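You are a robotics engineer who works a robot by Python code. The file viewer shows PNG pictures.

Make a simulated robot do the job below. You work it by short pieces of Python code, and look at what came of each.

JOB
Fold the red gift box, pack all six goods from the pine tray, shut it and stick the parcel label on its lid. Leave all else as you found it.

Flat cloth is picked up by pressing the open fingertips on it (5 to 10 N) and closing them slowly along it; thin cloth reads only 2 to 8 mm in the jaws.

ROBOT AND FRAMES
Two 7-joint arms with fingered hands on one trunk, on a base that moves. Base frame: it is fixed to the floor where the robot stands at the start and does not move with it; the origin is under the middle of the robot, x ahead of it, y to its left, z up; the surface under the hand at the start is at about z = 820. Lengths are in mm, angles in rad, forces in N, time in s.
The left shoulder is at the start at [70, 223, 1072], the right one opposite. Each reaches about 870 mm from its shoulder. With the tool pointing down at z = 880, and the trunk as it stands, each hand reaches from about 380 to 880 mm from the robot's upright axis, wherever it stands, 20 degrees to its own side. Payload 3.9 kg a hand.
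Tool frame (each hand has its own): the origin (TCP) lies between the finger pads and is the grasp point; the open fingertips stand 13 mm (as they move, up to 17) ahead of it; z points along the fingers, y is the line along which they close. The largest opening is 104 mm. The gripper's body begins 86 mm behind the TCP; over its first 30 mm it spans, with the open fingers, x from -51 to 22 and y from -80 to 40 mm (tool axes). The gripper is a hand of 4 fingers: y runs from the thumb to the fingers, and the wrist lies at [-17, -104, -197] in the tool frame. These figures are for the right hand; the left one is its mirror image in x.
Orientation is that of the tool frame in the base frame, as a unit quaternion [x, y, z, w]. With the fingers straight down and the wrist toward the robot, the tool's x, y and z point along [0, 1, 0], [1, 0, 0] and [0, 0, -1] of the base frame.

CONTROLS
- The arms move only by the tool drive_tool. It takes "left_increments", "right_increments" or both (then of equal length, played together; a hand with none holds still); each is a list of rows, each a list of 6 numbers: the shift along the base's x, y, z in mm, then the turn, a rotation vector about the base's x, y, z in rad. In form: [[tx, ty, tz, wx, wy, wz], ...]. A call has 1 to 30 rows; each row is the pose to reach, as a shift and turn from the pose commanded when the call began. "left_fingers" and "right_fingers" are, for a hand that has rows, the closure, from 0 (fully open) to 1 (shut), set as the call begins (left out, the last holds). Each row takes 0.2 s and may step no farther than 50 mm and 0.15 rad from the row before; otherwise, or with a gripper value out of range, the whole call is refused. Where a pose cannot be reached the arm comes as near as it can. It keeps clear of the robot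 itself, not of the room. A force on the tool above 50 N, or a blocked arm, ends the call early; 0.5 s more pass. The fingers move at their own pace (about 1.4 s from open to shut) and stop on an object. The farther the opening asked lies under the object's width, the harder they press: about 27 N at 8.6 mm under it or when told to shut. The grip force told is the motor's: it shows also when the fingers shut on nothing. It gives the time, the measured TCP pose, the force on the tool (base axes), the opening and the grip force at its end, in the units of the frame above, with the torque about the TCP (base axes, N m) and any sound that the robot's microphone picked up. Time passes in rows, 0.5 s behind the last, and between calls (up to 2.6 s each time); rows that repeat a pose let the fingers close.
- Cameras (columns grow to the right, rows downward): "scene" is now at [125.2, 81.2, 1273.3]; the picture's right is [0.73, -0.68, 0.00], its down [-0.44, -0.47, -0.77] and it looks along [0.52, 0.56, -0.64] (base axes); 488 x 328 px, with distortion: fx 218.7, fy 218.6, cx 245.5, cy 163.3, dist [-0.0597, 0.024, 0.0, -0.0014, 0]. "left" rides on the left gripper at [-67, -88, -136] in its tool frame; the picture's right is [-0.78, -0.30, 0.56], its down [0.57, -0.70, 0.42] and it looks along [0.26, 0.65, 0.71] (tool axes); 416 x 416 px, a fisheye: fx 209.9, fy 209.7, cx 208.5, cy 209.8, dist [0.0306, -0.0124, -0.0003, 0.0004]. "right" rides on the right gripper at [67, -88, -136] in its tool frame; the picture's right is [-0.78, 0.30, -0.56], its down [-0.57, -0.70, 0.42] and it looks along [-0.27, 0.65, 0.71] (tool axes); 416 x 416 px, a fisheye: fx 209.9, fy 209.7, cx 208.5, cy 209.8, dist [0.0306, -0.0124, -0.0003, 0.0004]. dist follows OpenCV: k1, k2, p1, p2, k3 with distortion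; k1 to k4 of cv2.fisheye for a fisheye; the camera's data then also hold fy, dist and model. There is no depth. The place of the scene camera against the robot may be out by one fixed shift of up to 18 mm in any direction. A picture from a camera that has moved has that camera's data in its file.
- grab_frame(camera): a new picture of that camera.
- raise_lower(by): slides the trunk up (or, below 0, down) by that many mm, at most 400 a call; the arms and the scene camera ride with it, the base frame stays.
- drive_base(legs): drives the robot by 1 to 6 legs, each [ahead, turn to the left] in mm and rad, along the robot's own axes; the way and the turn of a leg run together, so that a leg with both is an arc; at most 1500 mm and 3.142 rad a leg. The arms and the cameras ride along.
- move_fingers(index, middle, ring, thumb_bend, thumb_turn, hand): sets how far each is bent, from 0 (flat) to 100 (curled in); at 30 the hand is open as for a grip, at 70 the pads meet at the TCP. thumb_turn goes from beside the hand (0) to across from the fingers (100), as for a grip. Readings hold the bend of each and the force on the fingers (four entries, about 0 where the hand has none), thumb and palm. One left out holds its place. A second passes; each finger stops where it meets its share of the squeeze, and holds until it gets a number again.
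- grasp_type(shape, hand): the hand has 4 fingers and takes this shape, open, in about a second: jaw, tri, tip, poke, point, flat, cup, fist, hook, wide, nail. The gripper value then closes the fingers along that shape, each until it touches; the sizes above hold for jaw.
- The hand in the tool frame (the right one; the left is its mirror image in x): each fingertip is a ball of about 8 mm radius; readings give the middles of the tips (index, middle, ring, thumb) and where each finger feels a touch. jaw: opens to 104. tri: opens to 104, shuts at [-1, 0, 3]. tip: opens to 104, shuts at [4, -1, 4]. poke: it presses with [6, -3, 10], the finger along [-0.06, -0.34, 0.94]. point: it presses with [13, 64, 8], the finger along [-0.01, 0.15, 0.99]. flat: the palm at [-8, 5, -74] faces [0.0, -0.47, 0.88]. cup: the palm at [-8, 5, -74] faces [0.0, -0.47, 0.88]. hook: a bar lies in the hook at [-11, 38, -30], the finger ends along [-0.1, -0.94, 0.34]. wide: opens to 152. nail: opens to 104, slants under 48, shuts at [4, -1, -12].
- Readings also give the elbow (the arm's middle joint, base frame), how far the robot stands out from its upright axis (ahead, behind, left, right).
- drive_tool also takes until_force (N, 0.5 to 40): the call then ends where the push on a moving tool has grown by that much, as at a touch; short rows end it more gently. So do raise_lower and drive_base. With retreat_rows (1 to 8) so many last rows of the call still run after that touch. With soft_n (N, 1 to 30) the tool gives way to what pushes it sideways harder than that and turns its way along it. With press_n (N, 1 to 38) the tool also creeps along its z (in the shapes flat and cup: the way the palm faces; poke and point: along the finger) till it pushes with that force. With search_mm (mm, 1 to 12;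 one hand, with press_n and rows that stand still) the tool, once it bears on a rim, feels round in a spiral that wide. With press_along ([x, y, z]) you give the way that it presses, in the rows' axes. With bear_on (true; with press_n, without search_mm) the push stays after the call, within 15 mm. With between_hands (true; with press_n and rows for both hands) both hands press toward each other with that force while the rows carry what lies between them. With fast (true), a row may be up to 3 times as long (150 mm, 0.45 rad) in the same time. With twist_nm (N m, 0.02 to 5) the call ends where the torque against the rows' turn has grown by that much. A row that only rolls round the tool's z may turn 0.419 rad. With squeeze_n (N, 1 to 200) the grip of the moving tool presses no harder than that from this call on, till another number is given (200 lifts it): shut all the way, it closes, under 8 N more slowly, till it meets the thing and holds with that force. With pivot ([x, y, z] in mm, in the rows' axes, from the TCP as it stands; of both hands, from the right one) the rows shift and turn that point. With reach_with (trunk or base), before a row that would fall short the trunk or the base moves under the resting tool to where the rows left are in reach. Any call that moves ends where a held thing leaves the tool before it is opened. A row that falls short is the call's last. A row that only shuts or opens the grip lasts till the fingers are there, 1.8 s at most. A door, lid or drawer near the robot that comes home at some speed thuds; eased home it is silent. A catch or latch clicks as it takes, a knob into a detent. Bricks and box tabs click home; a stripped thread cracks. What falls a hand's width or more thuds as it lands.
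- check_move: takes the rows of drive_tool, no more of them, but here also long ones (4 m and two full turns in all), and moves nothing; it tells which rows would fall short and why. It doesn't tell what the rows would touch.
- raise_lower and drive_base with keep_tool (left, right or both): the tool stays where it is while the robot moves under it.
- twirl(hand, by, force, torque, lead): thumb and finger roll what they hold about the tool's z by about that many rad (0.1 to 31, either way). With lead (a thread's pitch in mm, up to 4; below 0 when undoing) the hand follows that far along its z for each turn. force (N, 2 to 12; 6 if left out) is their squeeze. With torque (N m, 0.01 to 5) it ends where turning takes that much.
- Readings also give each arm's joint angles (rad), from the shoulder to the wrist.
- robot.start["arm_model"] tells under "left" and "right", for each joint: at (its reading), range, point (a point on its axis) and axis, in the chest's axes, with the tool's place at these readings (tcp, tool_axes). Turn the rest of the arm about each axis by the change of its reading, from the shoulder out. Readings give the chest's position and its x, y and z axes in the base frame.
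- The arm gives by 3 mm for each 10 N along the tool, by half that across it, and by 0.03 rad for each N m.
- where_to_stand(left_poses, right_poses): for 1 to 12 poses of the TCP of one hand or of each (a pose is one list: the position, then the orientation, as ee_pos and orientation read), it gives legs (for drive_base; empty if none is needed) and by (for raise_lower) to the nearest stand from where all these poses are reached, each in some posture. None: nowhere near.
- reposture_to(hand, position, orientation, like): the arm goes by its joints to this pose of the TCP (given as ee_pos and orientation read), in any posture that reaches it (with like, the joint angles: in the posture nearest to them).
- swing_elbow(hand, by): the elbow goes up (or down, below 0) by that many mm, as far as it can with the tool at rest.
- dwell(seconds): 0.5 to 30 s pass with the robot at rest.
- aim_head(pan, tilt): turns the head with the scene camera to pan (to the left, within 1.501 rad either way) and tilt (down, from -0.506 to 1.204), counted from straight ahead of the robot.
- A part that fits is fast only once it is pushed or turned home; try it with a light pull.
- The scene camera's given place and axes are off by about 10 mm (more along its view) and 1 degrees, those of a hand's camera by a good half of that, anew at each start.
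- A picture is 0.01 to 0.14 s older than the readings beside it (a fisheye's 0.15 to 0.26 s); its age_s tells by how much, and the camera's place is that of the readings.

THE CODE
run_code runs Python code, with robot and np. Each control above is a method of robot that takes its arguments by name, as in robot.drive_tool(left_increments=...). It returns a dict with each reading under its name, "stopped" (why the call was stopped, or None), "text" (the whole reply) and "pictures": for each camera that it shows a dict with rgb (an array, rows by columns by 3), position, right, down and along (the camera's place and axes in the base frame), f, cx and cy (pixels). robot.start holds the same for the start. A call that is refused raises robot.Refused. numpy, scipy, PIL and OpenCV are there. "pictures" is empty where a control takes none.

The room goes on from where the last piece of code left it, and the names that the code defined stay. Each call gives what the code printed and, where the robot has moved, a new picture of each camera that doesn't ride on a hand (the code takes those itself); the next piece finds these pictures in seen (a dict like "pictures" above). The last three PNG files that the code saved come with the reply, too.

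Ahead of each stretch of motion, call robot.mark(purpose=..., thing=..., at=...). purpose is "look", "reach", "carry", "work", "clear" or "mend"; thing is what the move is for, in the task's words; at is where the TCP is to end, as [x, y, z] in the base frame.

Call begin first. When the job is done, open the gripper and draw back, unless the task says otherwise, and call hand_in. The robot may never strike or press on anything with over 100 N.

Request:
begin()

```text
The code runs in /workdir/runs/start0.
t: 0.0
left_ee_pos: [376.4, 475.8, 1036.2]
left_orientation: [0.708, 0.707, 0.0, 0.0]
left_ft_force: [-0.2, 0.1, 0.5]
left_torque: [-0.02, -0.01, 0.02]
left_gripper_width: 103.8
left_gripper_force: 0.0
left_shape: jaw
left_bend: [30.0, 30.0, 30.0, 30.0, 98.0]
left_finger forces: [0.1, 0.0, 0.0, 0.1, 0.1, 0.1]
left_fingertips: [[-11.8, 59.0, 3.3], [10.5, 60.1, 4.7], [34.9, 60.1, -0.2], [0.5, -60.6, 0.8]]
left_joint angles: [-0.009, 0.991, 0.904, 2.278, 1.314, -1.974, 0.237]
left_elbow: [84.2, 478.5, 931.6]
right_ee_pos: [559.0, 71.2, 1083.1]
right_orientation: [0.707, 0.707, 0.0, 0.0]
right_ft_force: [-0.4, 0.2, -0.2]
right_torque: [0.0, 0.0, -0.01]
right_gripper_width: 103.6
right_gripper_force: 0.1
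right_shape: jaw
right_bend: [30.0, 30.0, 30.0, 30.0, 98.0]
right_finger forces: [0.0, 0.1, 0.0, 0.0, 0.0, 0.0]
right_fingertips: [[12.3, 58.4, 2.3], [-11.1, 60.2, 3.9], [-34.7, 58.7, 0.6], [0.5, -60.0, 1.7]]
right_joint angles: [1.85, 0.668, -1.129, 1.398, -1.84, 1.592, -2.037]
right_elbow: [356.3, -266.8, 1205.6]
trunk travel left (down, up): [-525.0, 415.0]
robot x, y, heading: [-2.5, -0.1, 0.004]
stands out: [636.0, 235.0, 547.0, 333.0]
chest position: [-0.2, -0.1, 1071.8]
chest axes: [[1.0, 0.0, -0.0002], [0.0, 1.0, -0.0002], [0.0002, 0.0002, 1.0]]
head pan, tilt: [0.824, 0.698]
at 0 s; pictures: scene
```

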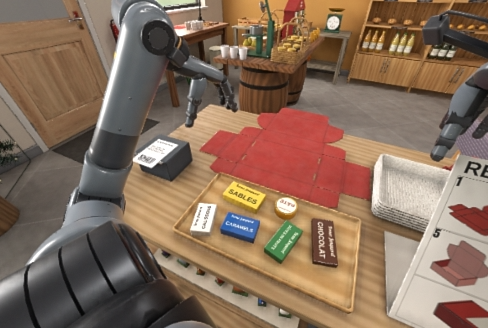

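```python
import numpy as np, cv2, os
from PIL import Image
print(robot.start.keys())
print({k:v for k,v in robot.start['pictures']['scene'].items() if k!='rgb'})
print(robot.start['arm_model'])
P={}
for c in ['scene','left','right']:
    r=robot.grab_frame(camera=c)
    p=r['pictures'][c]
    P[c]=p
    print({k:v for k,v in p.items() if k!='rgb'})
    Image.fromarray(p['rgb']).resize((p['rgb'].shape[1]*3,p['rgb'].shape[0]*3),Image.LANCZOS).save(f'{c}0.png')
print(r['text'])
```

```text
dict_keys(['stopped', 'text', 't', 'left_ee_pos', 'left_orientation', 'left_ft_force', 'left_torque', 'left_gripper_width', 'left_gripper_force', 'left_shape', 'left_bend', 'left_finger forces', 'left_fingertips', 'left_joint angles', 'left_elbow', 'right_ee_pos', 'right_orientation', 'right_ft_force', 'right_torque', 'right_gripper_width', 'right_gripper_force', 'right_shape', 'right_bend', 'right_finger forces', 'right_fingertips', 'right_joint angles', 'right_elbow', 'trunk travel left (down, up)', 'robot x, y, heading', 'stands out', 'chest position', 'chest axes', 'head pan, tilt', 'pictures', 'arm_model'])
{'position': array([ 125.2,   81.2, 1273.3]), 'right': array([ 0.7336, -0.6796,  0.    ]), 'down': array([-0.437 , -0.4717, -0.7658]), 'along': array([ 0.5205,  0.5618, -0.6431]), 'f': 218.7, 'cx': 245.5, 'cy': 163.3, 'fy': 218.6, 'dist': array([-0.0597,  0.024 ,  0.    , -0.0014,  0.    ]), 'model': 'radial', 'age_s': 0.02}
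{'left': {'at': [-0.00873, 0.99205, 0.90426, 2.27835, 1.31406, -1.97432, 0.23736], 'range': [[-1.15192, 2.96706], [-0.40143, 2.56563], [-2.56563, 2.56563], [0.03491, 2.51327], [-2.86234, 2.86234], [-2.00713, 2.00713], [-3.00197, 3.00197]], 'point': [[69.8, 153.4, 0.1], [69.7, 222.9, 0.1], [69.1, 295.5, -47.3], [86.3, 477.8, -138.6], [150.2, 481.5, -45.4], [272.5, 491.3, 160.7], [305.6, 491.3, 116.8]], 'axis': [[0.0, -0.9553, -0.2957], [1.0, 0.0026, -0.0083], [0.0067, -0.8372, 0.5468], [0.7826, -0.336, -0.5241], [-0.4775, 0.2163, -0.8516], [-0.1878, -0.972, -0.1416], [-0.602, 0.0, 0.7985]], 'slides': [False, False, False, False, False, False, False], 'tcp': [376.9, 474.5, -35.8], 'tool_axes': [[0.0001, 1.0, 0.0001], [1.0, -0.0001, 0.0002], [0.0002, 0.0001, -1.0]]}, 'right': {'at': [1.85057, 0.66898, -1.12888, 1.39749, -1.8394, 1.59122, -2.03732], 'range': [[-1.15192, 2.96706], [-0.40143, 2.56563], [-2.56563, 2.56563], [0.03491, 2.51327], [-2.86234, 2.86234], [-2.00713, 2.00713], [-3.00197, 3.00197]], 'point': [[69.8, -153.7, 0.1], [89.6, -215.5, 25.1], [167.3, -238.8, 55.7], [354.6, -264.7, 133.9], [417.7, -180.1, 174.4], [454.2, 54.5, 207.9], [487.3, 54.5, 164.0]], 'axis': [[0.0, -0.9554, 0.2954], [0.2763, -0.2839, -0.9182], [0.8964, -0.2685, 0.3528], [-0.398, -0.1371, 0.9071], [0.3468, 0.8929, 0.2872], [-0.7132, 0.4499, -0.5375], [0.6019, 0.0002, -0.7986]], 'slides': [False, False, False, False, False, False, False], 'tcp': [558.7, 71.4, 11.4], 'tool_axes': [[0.0, 1.0, 0.0002], [1.0, 0.0, 0.0001], [0.0001, 0.0002, -1.0]]}}
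{'position': array([ 125.2,   81.2, 1273.3]), 'right': array([ 0.7336, -0.6796,  0.    ]), 'down': array([-0.437 , -0.4717, -0.7658]), 'along': array([ 0.5205,  0.5618, -0.6431]), 'f': 218.7, 'cx': 245.5, 'cy': 163.3, 'fy': 218.6, 'dist': array([-0.0597,  0.024 ,  0.    , -0.0014,  0.    ]), 'model': 'radial', 'age_s': 0.02}
{'position': array([ 288.9,  405.8, 1172.3]), 'right': array([-0.2957, -0.776 , -0.5573]), 'down': array([-0.701 ,  0.5726, -0.4252]), 'along': array([ 0.649 ,  0.2649, -0.7132]), 'f': 209.9, 'cx': 208.5, 'cy': 209.8, 'fy': 209.7, 'dist': array([ 0.0306, -0.0124, -0.0003,  0.0004]), 'model': 'fisheye', 'age_s': 0.239}
{'position': array([ 470.1,  138.6, 1219. ]), 'right': array([ 0.2962, -0.7767,  0.5558]), 'down': array([-0.7022, -0.5715, -0.4245]), 'along': array([ 0.6474, -0.2646, -0.7148]), 'f': 209.9, 'cx': 208.5, 'cy': 209.8, 'fy': 209.7, 'dist': array([ 0.0306, -0.0124, -0.0003,  0.0004]), 'model': 'fisheye', 'age_s': 0.229}
taken
at 0 s; pictures: scene0.png, left0.png, right0.png
```

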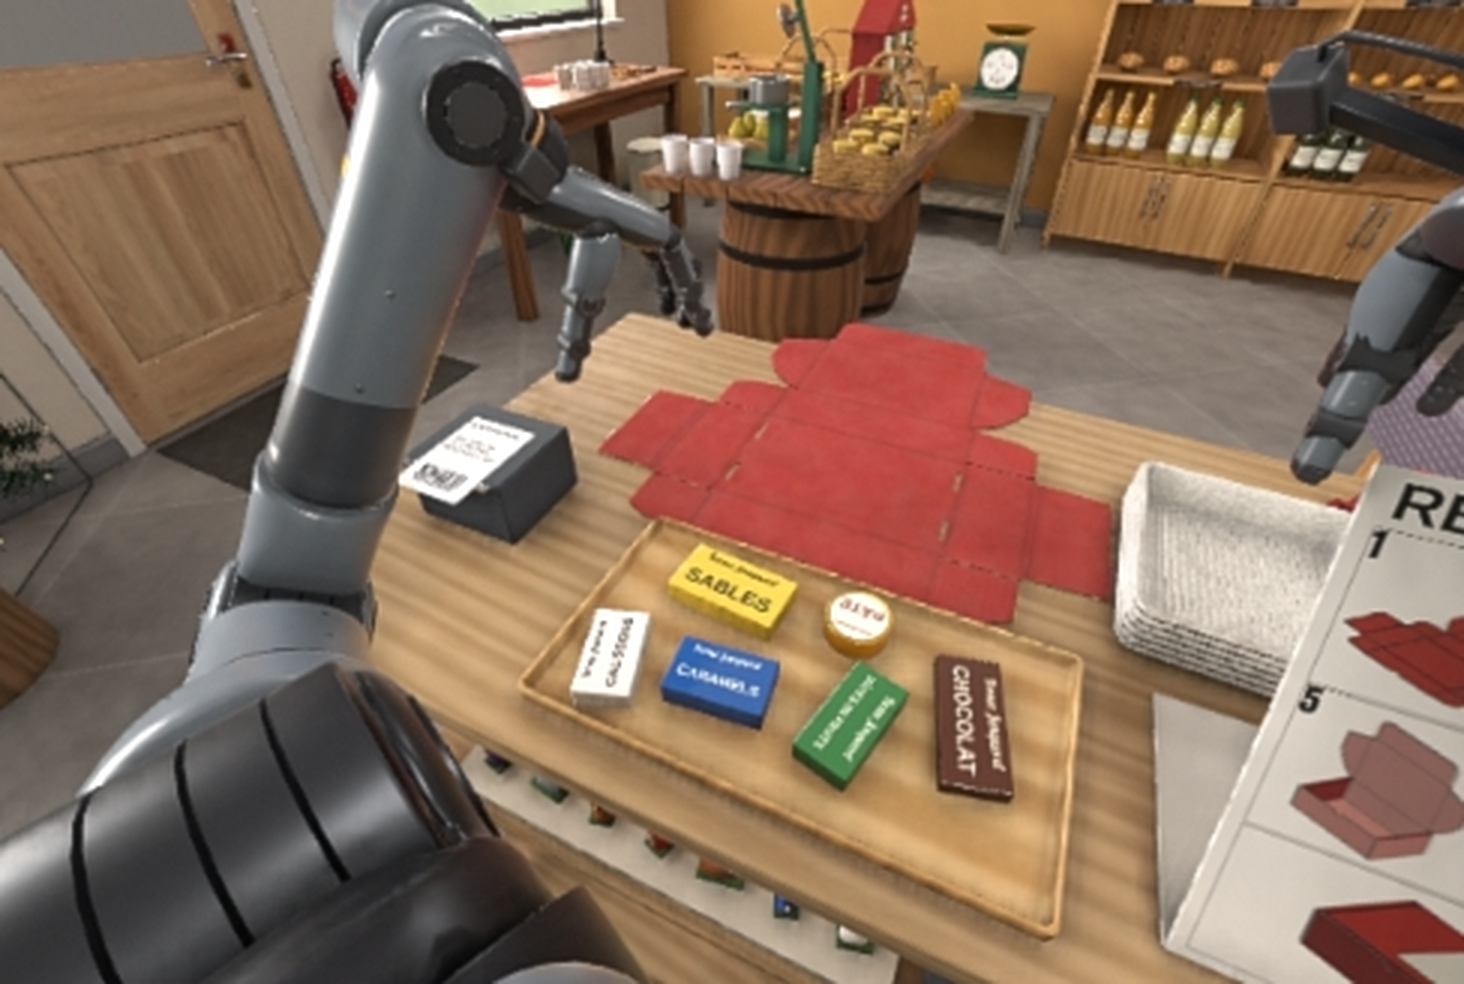

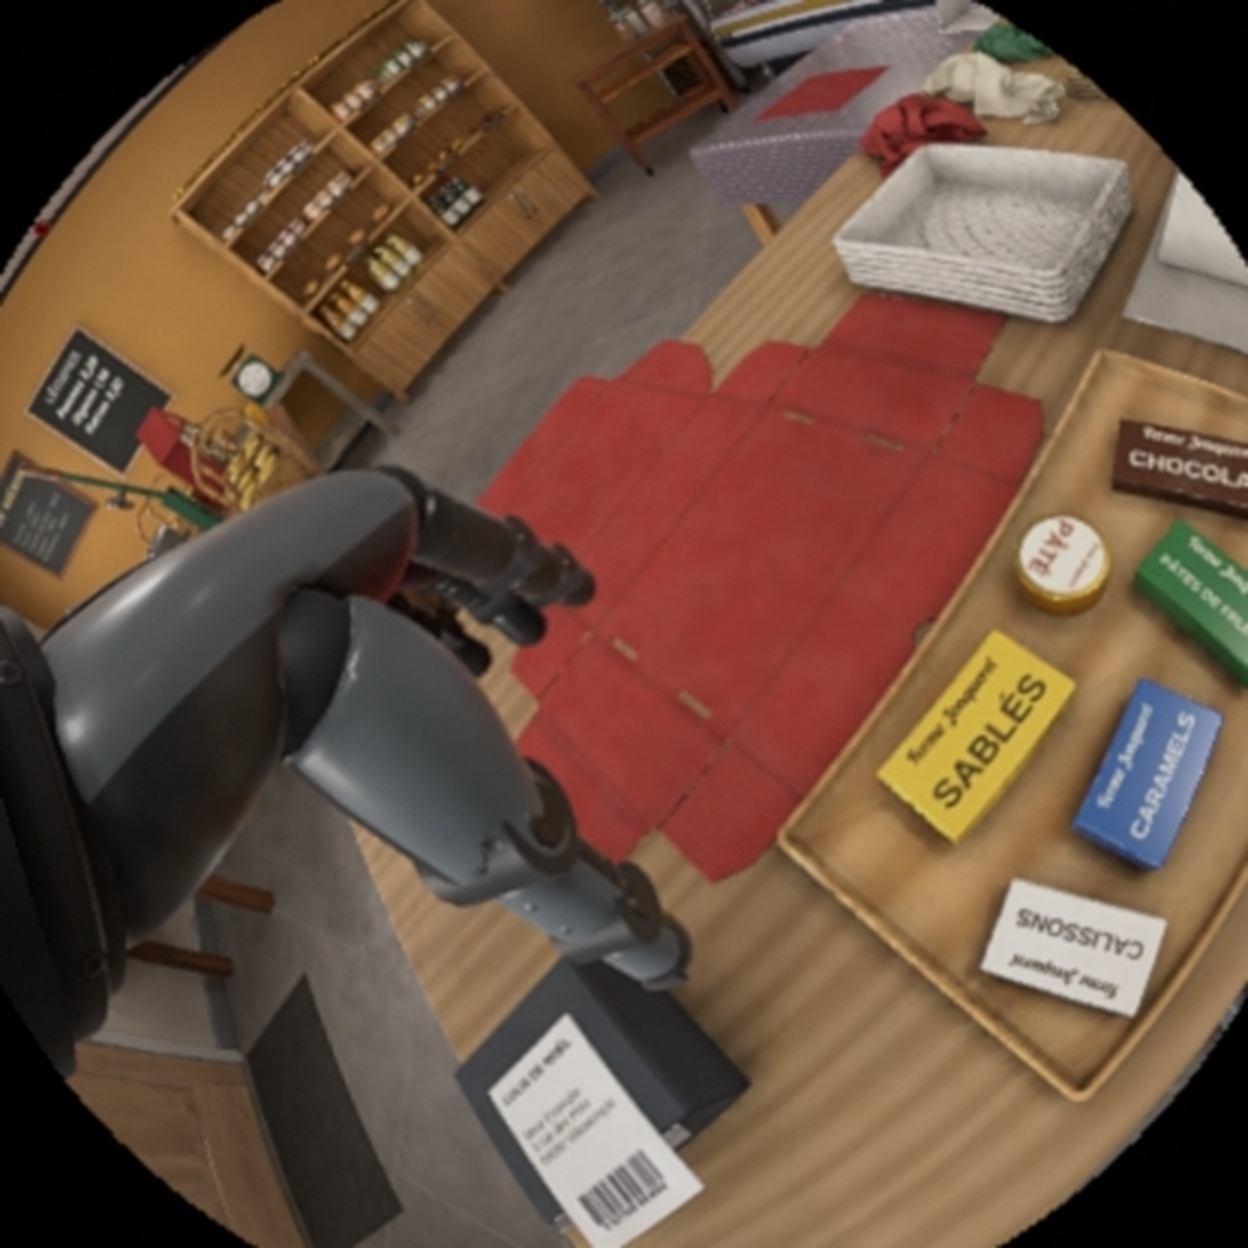

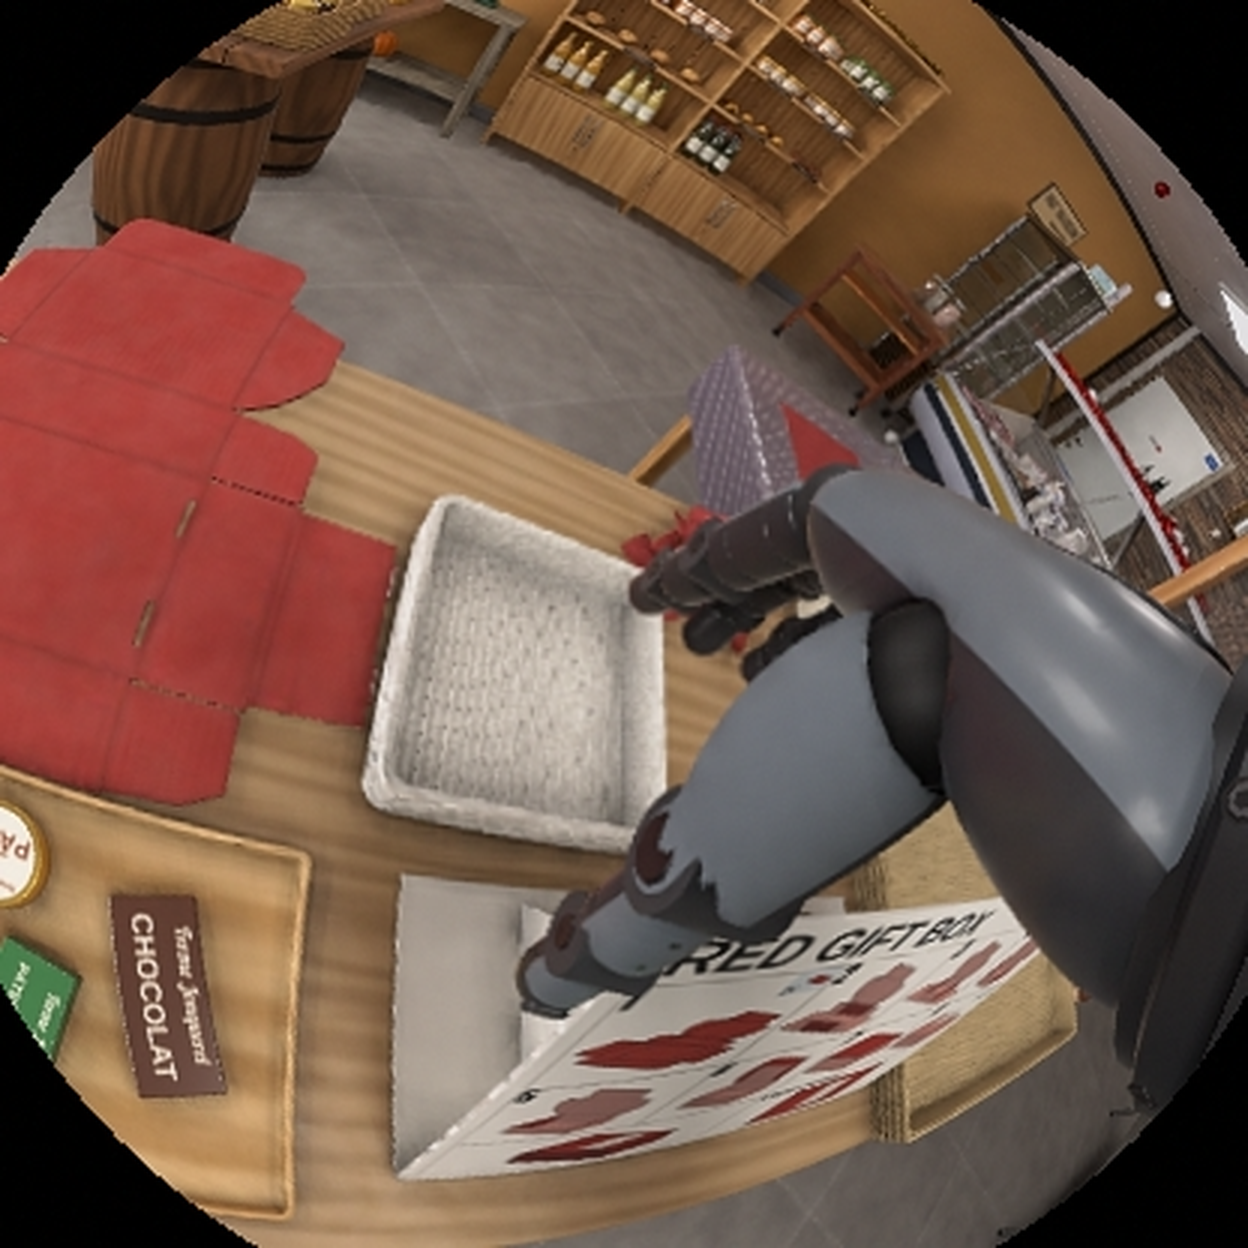

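```python
from scipy.spatial.transform import Rotation as Rot
def save(p,name,s=3,crop=None):
    im=p['rgb'] if isinstance(p,dict) else p
    if crop is not None:
        x0,y0,x1,y1=crop; im=im[y0:y1,x0:x1]
    Image.fromarray(im).resize((int(im.shape[1]*s),int(im.shape[0]*s)),Image.BICUBIC).save(name)
P0=dict(P)
robot.mark(purpose='look',thing='folding card of the red gift box',at=[559,71,1083])
r=robot.aim_head(pan=-0.05,tilt=0.85)
print(r['text'])
p=robot.grab_frame(camera='scene')['pictures']['scene']
Pcard=p
save(p,'card.png',3)
```

```text
t: 1.6
left_ee_pos: [376.3, 475.8, 1036.2]
left_orientation: [0.708, 0.707, 0.0, 0.0]
left_ft_force: [-0.4, -0.3, 0.5]
left_torque: [-0.02, 0.02, 0.0]
left_gripper_width: 103.8
left_gripper_force: 0.0
left_shape: jaw
left_bend: [30.0, 30.0, 30.0, 30.0, 98.0]
left_finger forces: [0.0, 0.0, 0.1, 0.0, 0.0, 0.0]
left_fingertips: [[-11.8, 59.0, 3.3], [10.5, 60.1, 4.7], [34.9, 60.1, -0.2], [0.5, -60.6, 0.8]]
left_joint angles: [-0.009, 0.991, 0.904, 2.278, 1.314, -1.974, 0.237]
left_elbow: [84.2, 478.5, 931.6]
right_ee_pos: [559.0, 71.2, 1083.1]
right_orientation: [0.707, 0.707, 0.0, 0.0]
right_ft_force: [0.5, -0.4, 1.1]
right_torque: [-0.01, 0.02, 0.0]
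right_gripper_width: 103.6
right_gripper_force: 0.1
right_shape: jaw
right_bend: [30.0, 30.0, 30.0, 30.0, 98.0]
right_finger forces: [0.0, 0.1, 0.2, 0.0, 0.0, 0.1]
right_fingertips: [[12.3, 58.4, 2.3], [-11.1, 60.2, 3.9], [-34.7, 58.7, 0.6], [0.5, -60.0, 1.7]]
right_joint angles: [1.85, 0.668, -1.129, 1.398, -1.84, 1.592, -2.037]
right_elbow: [356.3, -266.8, 1205.6]
trunk travel left (down, up): [-525.0, 415.0]
robot x, y, heading: [-2.5, -0.1, 0.004]
stands out: [636.0, 235.0, 547.0, 333.0]
chest position: [-0.2, -0.1, 1071.8]
chest axes: [[1.0, 0.0, -0.0001], [0.0, 1.0, -0.0002], [0.0001, 0.0002, 1.0]]
head pan, tilt: [-0.052, 0.85]
at 2 s; pictures: scene, card.png
```

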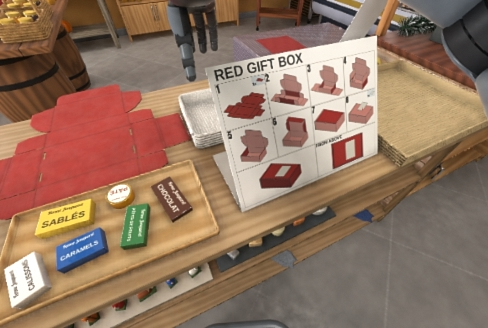

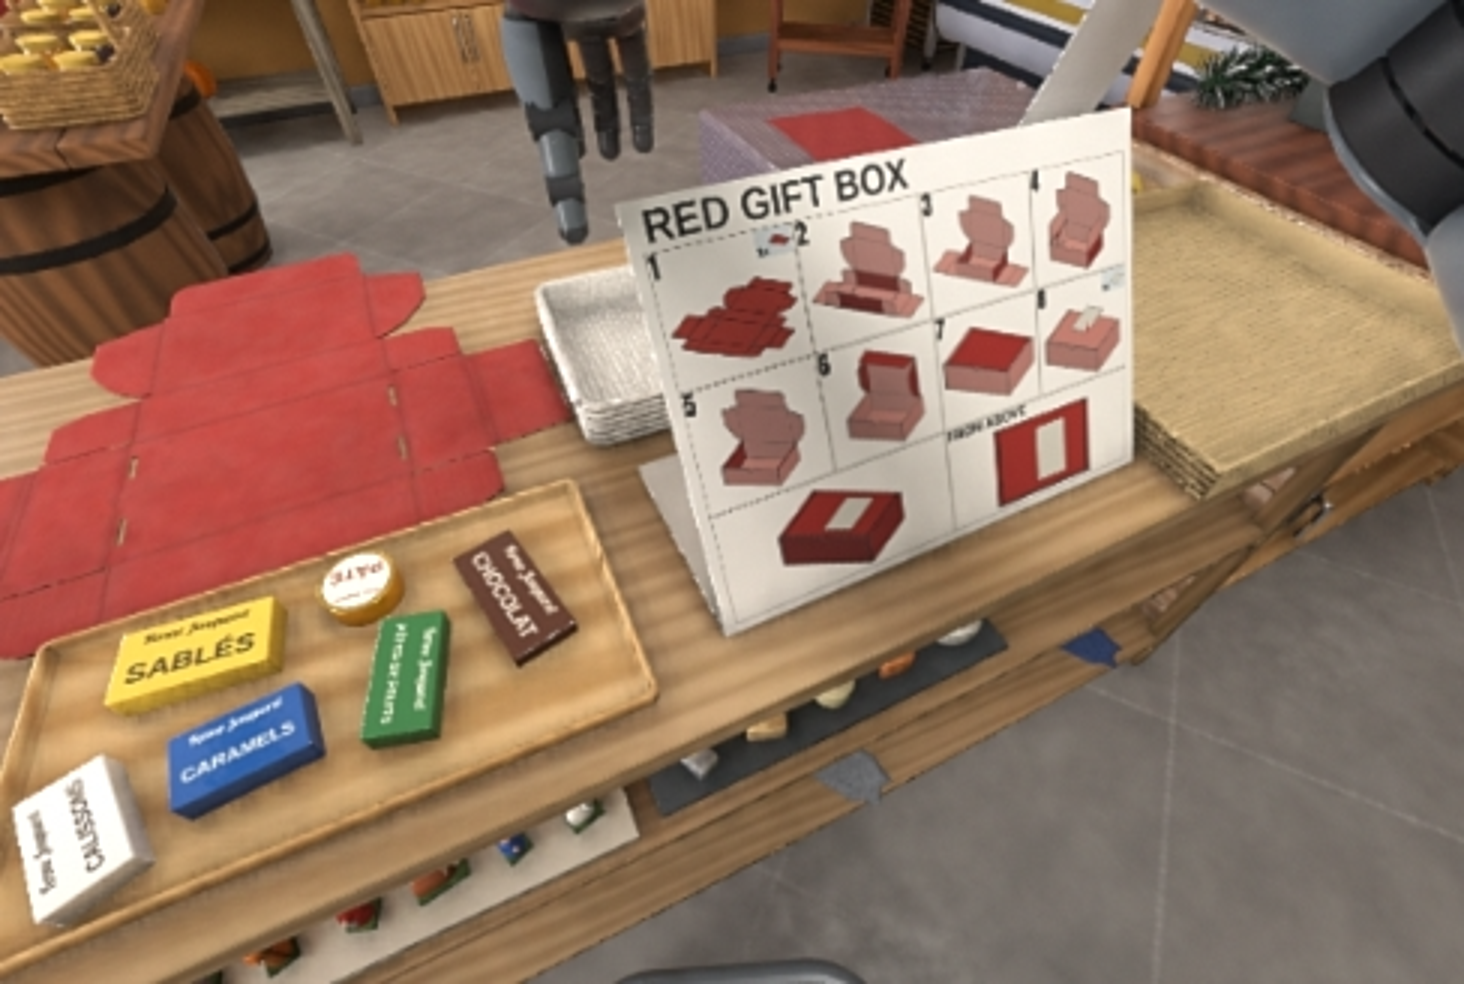

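```python
def grab(c,n=1):
    ps=[robot.grab_frame(camera=c)['pictures'][c] for i in range(n)]
    p=dict(ps[-1]); p['rgb']=np.mean([q['rgb'].astype(float) for q in ps],0).round().astype(np.uint8)
    return p
Pcard=grab('scene',6)
im=Pcard['rgb']
src=np.float32([[617,203],[1130,108],[1134,460],[724,634]])/3-1/3
dst=np.float32([[0,0],[1500,0],[1500,1150],[0,1150]])
H=cv2.getPerspectiveTransform(src,dst)
w=cv2.warpPerspective(im,H,(1500,1150),flags=cv2.INTER_LANCZOS4)
Image.fromarray(w).save('cardw.png')
```

```text
at 2 s; pictures: cardw.png
```

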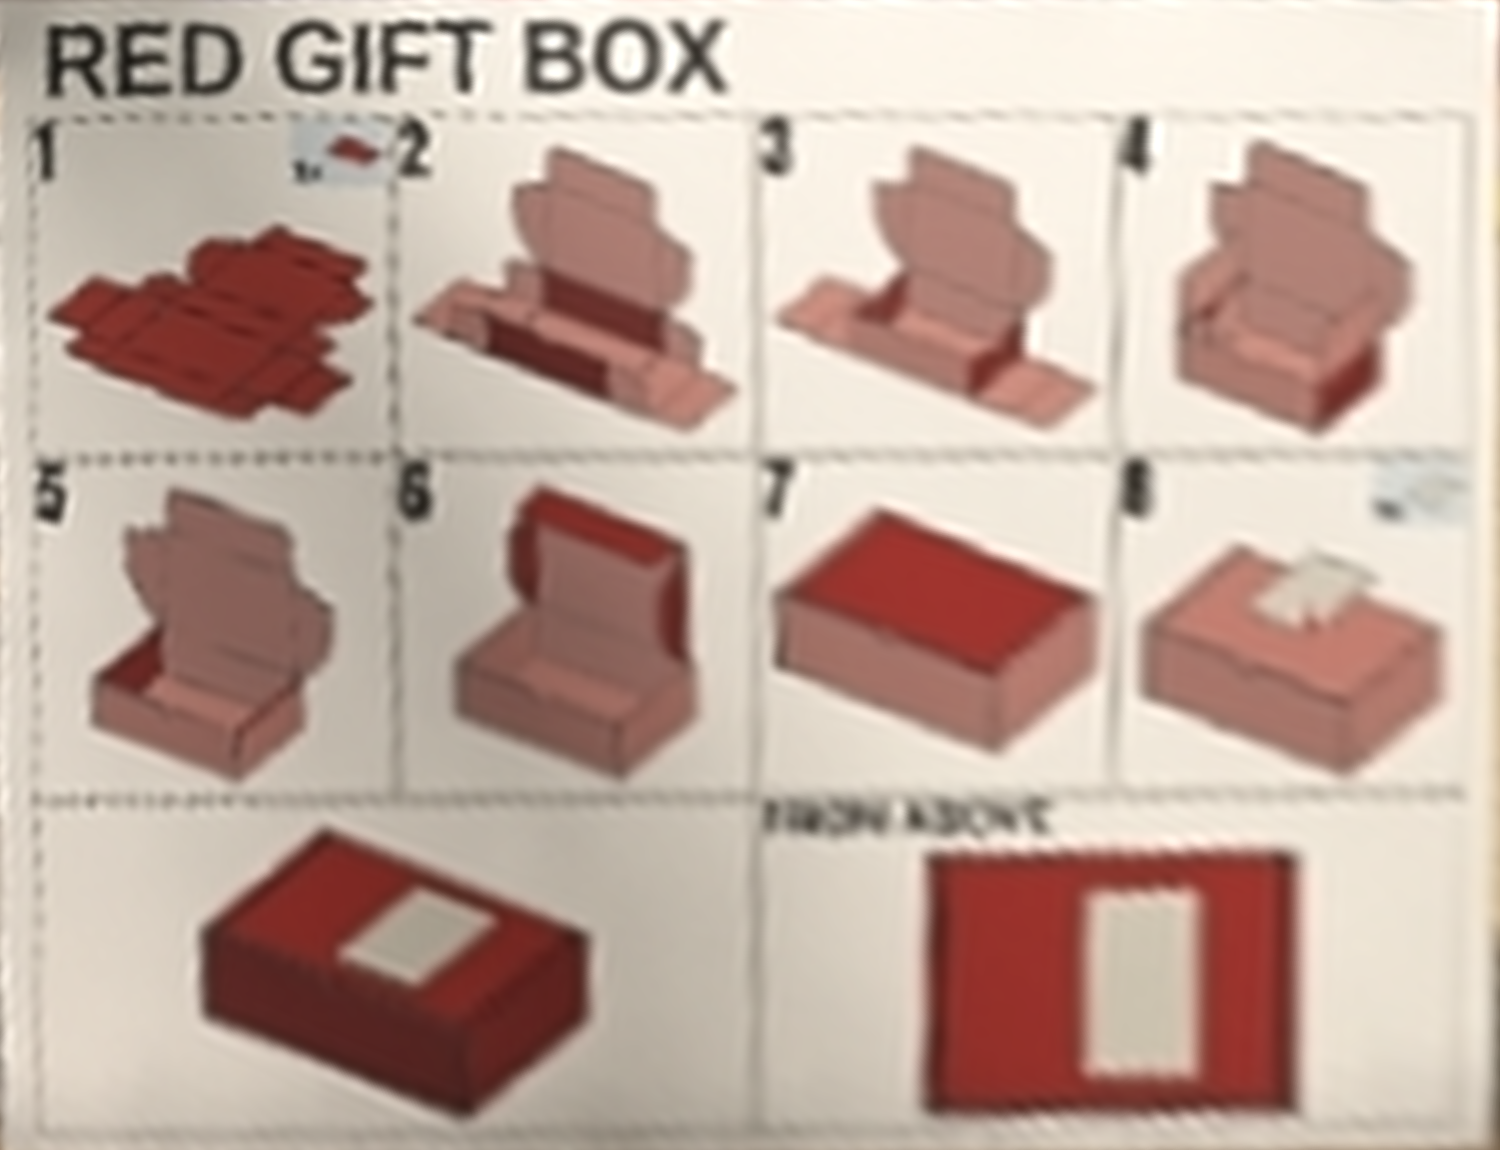

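```python
def proj(p,X):
    X=np.asarray(X,float); sh=X.shape[:-1]; X=X.reshape(-1,3)-p['position']
    x=X@p['right']; y=X@p['down']; z=X@p['along']
    d=p['dist']
    if p['model']=='fisheye':
        rr=np.hypot(x,y); th=np.arctan2(rr,z)
        td=th*(1+d[0]*th**2+d[1]*th**4+d[2]*th**6+d[3]*th**8)
        s=td/np.maximum(rr,1e-9); u=x*s; v=y*s
        bad=th>1.5
    else:
        bad=z<1; z=np.maximum(z,1); a=x/z; b=y/z; r2=a*a+b*b
        k=1+d[0]*r2+d[1]*r2**2+d[4]*r2**3
        u=a*k+2*d[2]*a*b+d[3]*(r2+2*a*a); v=b*k+d[2]*(r2+2*b*b)+2*d[3]*a*b
    o=np.stack([p['f']*u+p['cx'],p['fy']*v+p['cy']],-1); o[bad]=-1000
    return o.reshape(sh+(2,))
def ray(p,uv):
    K=np.array([[p['f'],0,p['cx']],[0,p['fy'],p['cy']],[0,0,1]])
    uv=np.array(uv,float)
    if p['model']=='fisheye':
        a=(uv[0]-p['cx'])/p['f']; b=(uv[1]-p['cy'])/p['fy']; td=np.hypot(a,b); th=td; d=p['dist']
        for i in range(20): th=td/(1+d[0]*th**2+d[1]*th**4+d[2]*th**6+d[3]*th**8)
        v=np.array([a/td*np.sin(th),b/td*np.sin(th),np.cos(th)])
    else:
        n=cv2.undistortPoints(uv.reshape(1,1,2),K,np.array(p['dist'])).ravel(); v=np.array([n[0],n[1],1]); v/=np.linalg.norm(v)
    return v[0]*p['right']+v[1]*p['down']+v[2]*p['along']
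def onz(p,uv,z):
    d=ray(p,uv); return p['position']+d*(z-p['position'][2])/d[2]
def tri(obs):
    A=np.zeros((3,3)); b=np.zeros(3)
    for p,uv in obs:
        d=ray(p,uv); M=np.eye(3)-np.outer(d,d); A+=M; b+=M@p['position']
    X=np.linalg.solve(A,b)
    return X,[np.round(proj(p,X)-np.array(uv),1) for p,uv in obs]
def ortho(p,z,x0,x1,y0,y1,s=2,grid=50,name=None):
    xs=x1-np.arange(int((x1-x0)*s))/s; ys=y1-np.arange(int((y1-y0)*s))/s
    X=np.stack(list(np.meshgrid(xs,ys,indexing='ij'))+[np.full((len(xs),len(ys)),z)],-1)
    uv=proj(p,X).astype(np.float32)
    o=cv2.remap(p['rgb'],uv[...,0],uv[...,1],cv2.INTER_CUBIC)
    if grid:
        for x in range(int(np.ceil(x0/grid))*grid,int(x1)+1,grid):
            for y in range(int(np.ceil(y0/grid))*grid,int(y1)+1,grid):
                cv2.drawMarker(o,(int((y1-y)*s),int((x1-x)*s)),(0,255,255),cv2.MARKER_CROSS,7,1)
            cv2.putText(o,str(x),(2,int((x1-x)*s)),0,0.45,(255,255,0),1)
        for y in range(int(np.ceil(y0/grid))*grid,int(y1)+1,grid):
            cv2.putText(o,str(y),(int((y1-y)*s)-12,12),0,0.45,(255,255,0),1)
    if name: Image.fromarray(o).save(name)
    return o
PL0=grab('left',4); PR0=grab('right',4)
ortho(P0['scene'],820,200,900,0,750,1.6,name='o1.png')
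ortho(PL0,820,200,900,0,750,1.6,name='o2.png')
ortho(PR0,820,200,900,0,750,1.6,name='o3.png');
```

```text
at 2 s; pictures: o1.png, o2.png, o3.png
```

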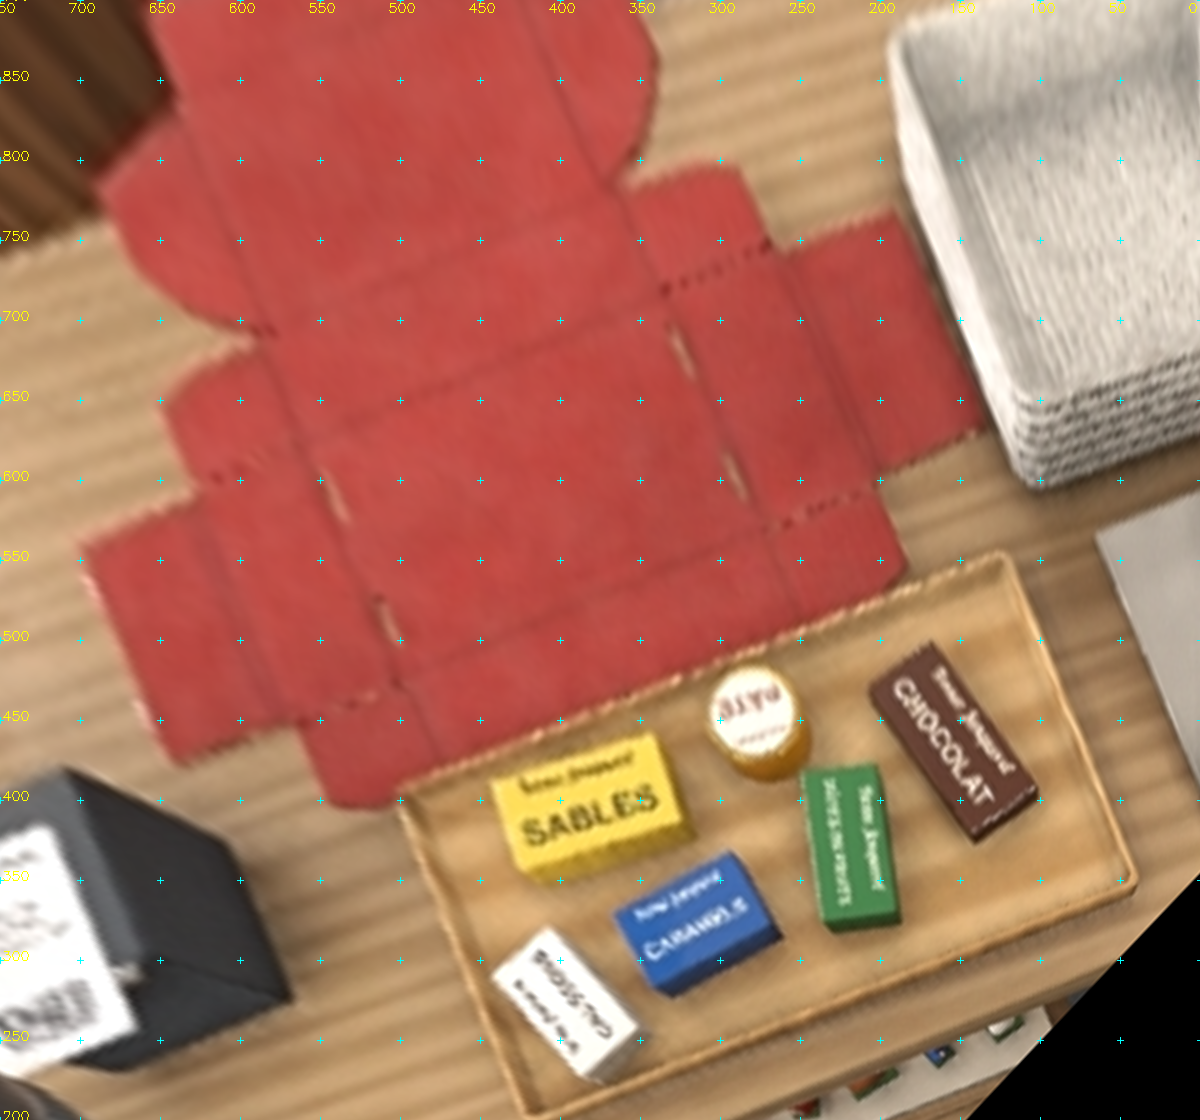

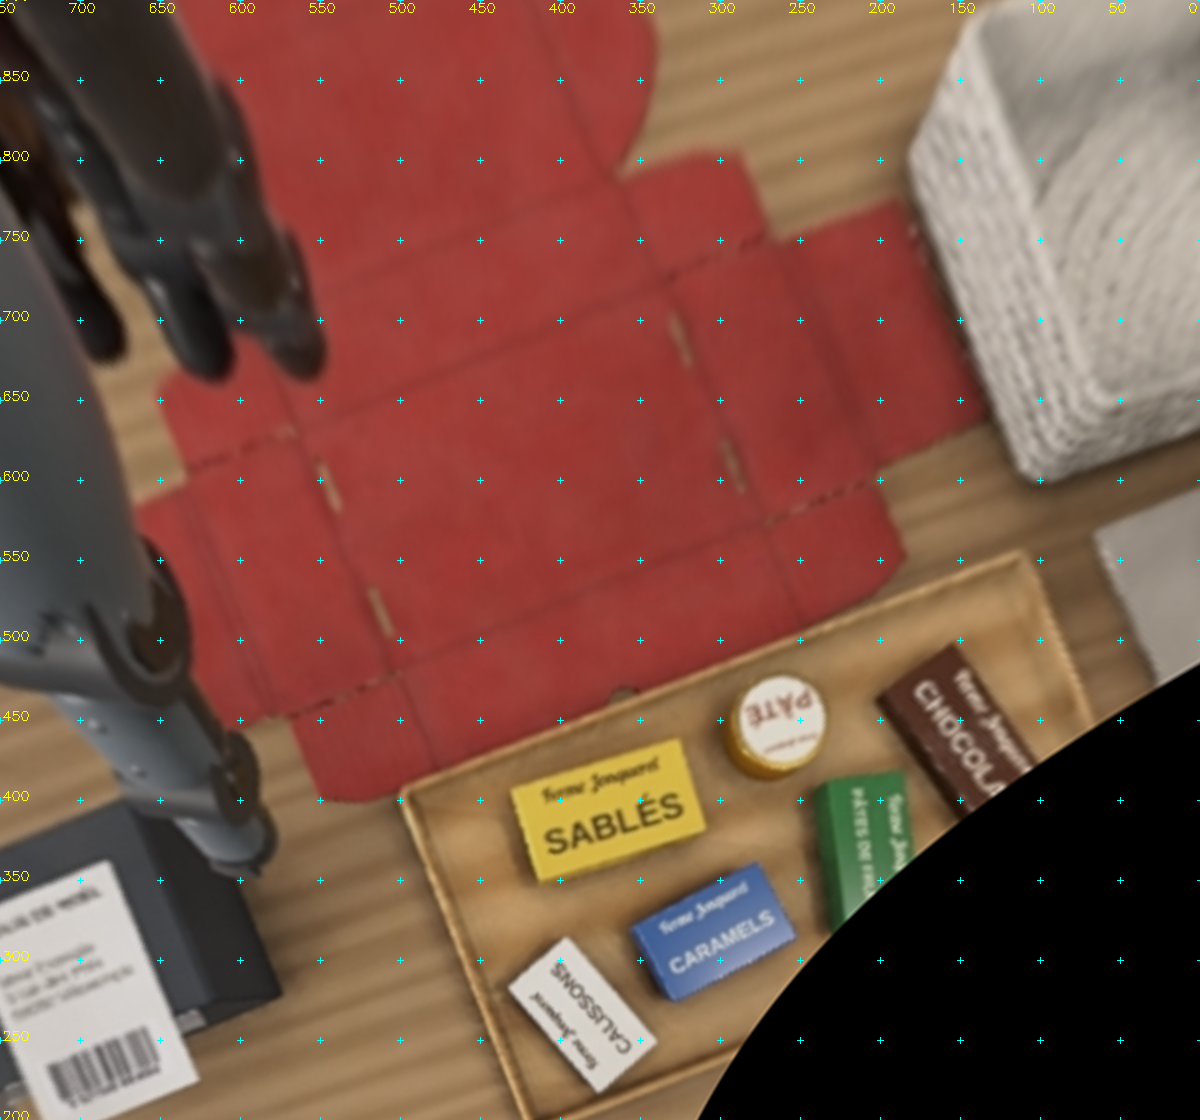

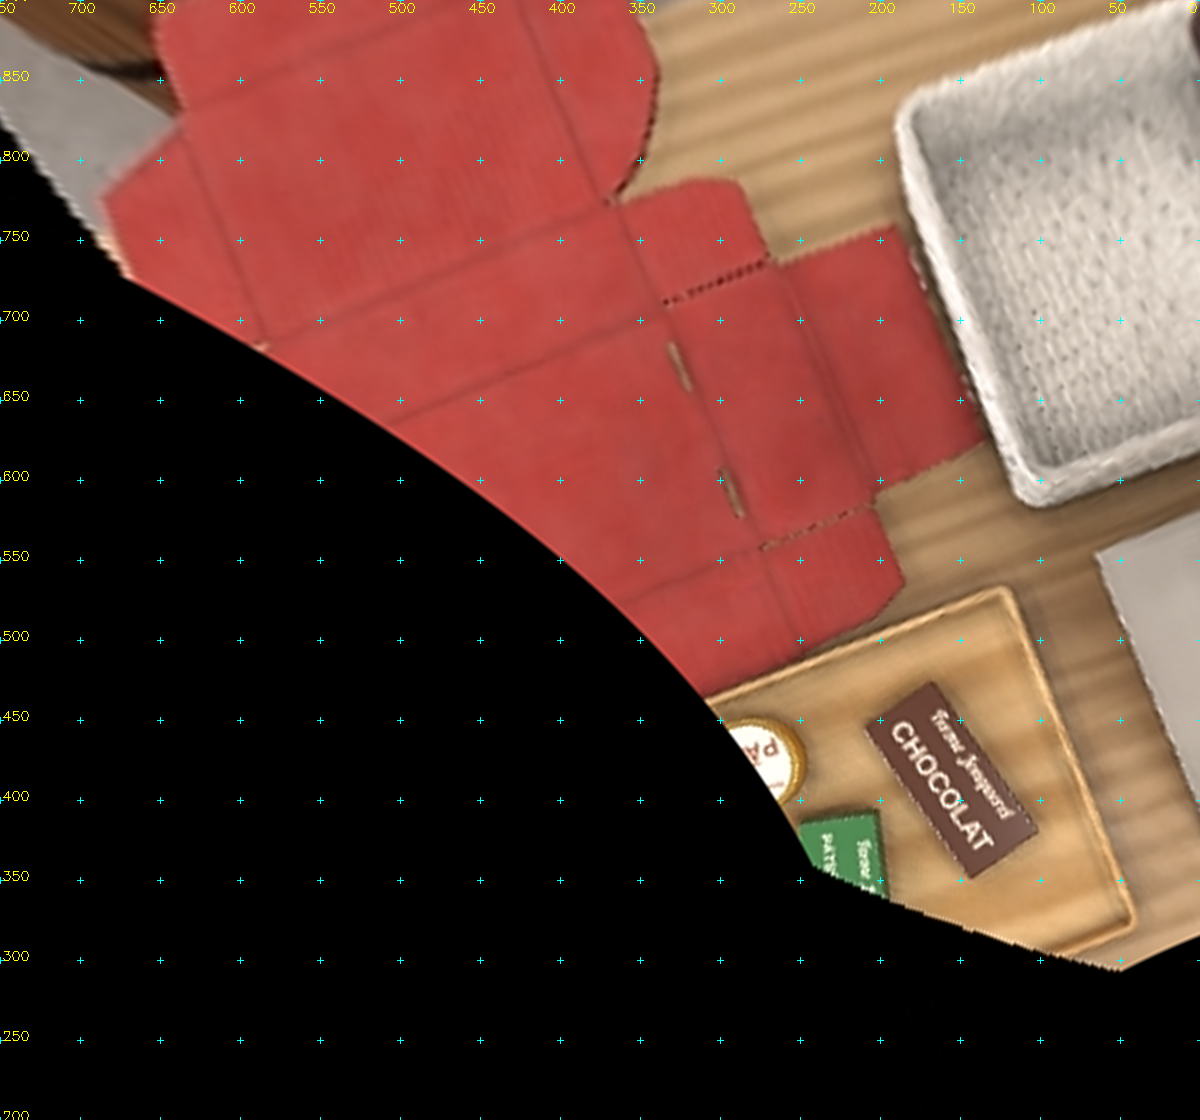

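```python
save(PR0,'a.png',7,(0,60,160,290))
save(PL0,'b.png',6,(150,85,370,310))
def ortho2(p,z,a0,a1,b0,b1,th,org=(0,0),s=2,grid=50,name=None):
    A=np.array([np.cos(th),np.sin(th),0]); B=np.array([-np.sin(th),np.cos(th),0])
    xs=a1-np.arange(int((a1-a0)*s))/s; ys=b1-np.arange(int((b1-b0)*s))/s
    aa,bb=np.meshgrid(xs,ys,indexing='ij')
    X=aa[...,None]*A+bb[...,None]*B+np.array([org[0],org[1],z])
    uv=proj(p,X).astype(np.float32)
    o=cv2.remap(p['rgb'],uv[...,0],uv[...,1],cv2.INTER_CUBIC)
    if grid:
        for x in range(int(np.ceil(a0/grid))*grid,int(a1)+1,grid):
            for y in range(int(np.ceil(b0/grid))*grid,int(b1)+1,grid):
                cv2.drawMarker(o,(int((b1-y)*s),int((a1-x)*s)),(0,255,255),cv2.MARKER_CROSS,7,1)
            cv2.putText(o,str(x),(2,int((a1-x)*s)),0,0.45,(255,255,0),1)
        for y in range(int(np.ceil(b0/grid))*grid,int(b1)+1,grid):
            cv2.putText(o,str(y),(int((b1-y)*s)-12,12),0,0.45,(255,255,0),1)
    if name: Image.fromarray(o).save(name)
    return o
th=np.radians(22)
o1=ortho2(P0['scene'],820,200,1150,-350,700,th,s=0.8,grid=100)
o2=ortho2(Pcard,820,200,1150,-350,700,th,s=0.8,grid=100)
Image.fromarray(np.hstack([o1,o2])).save('c.png')
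```

```text
at 2 s; pictures: a.png, b.png, c.png
```

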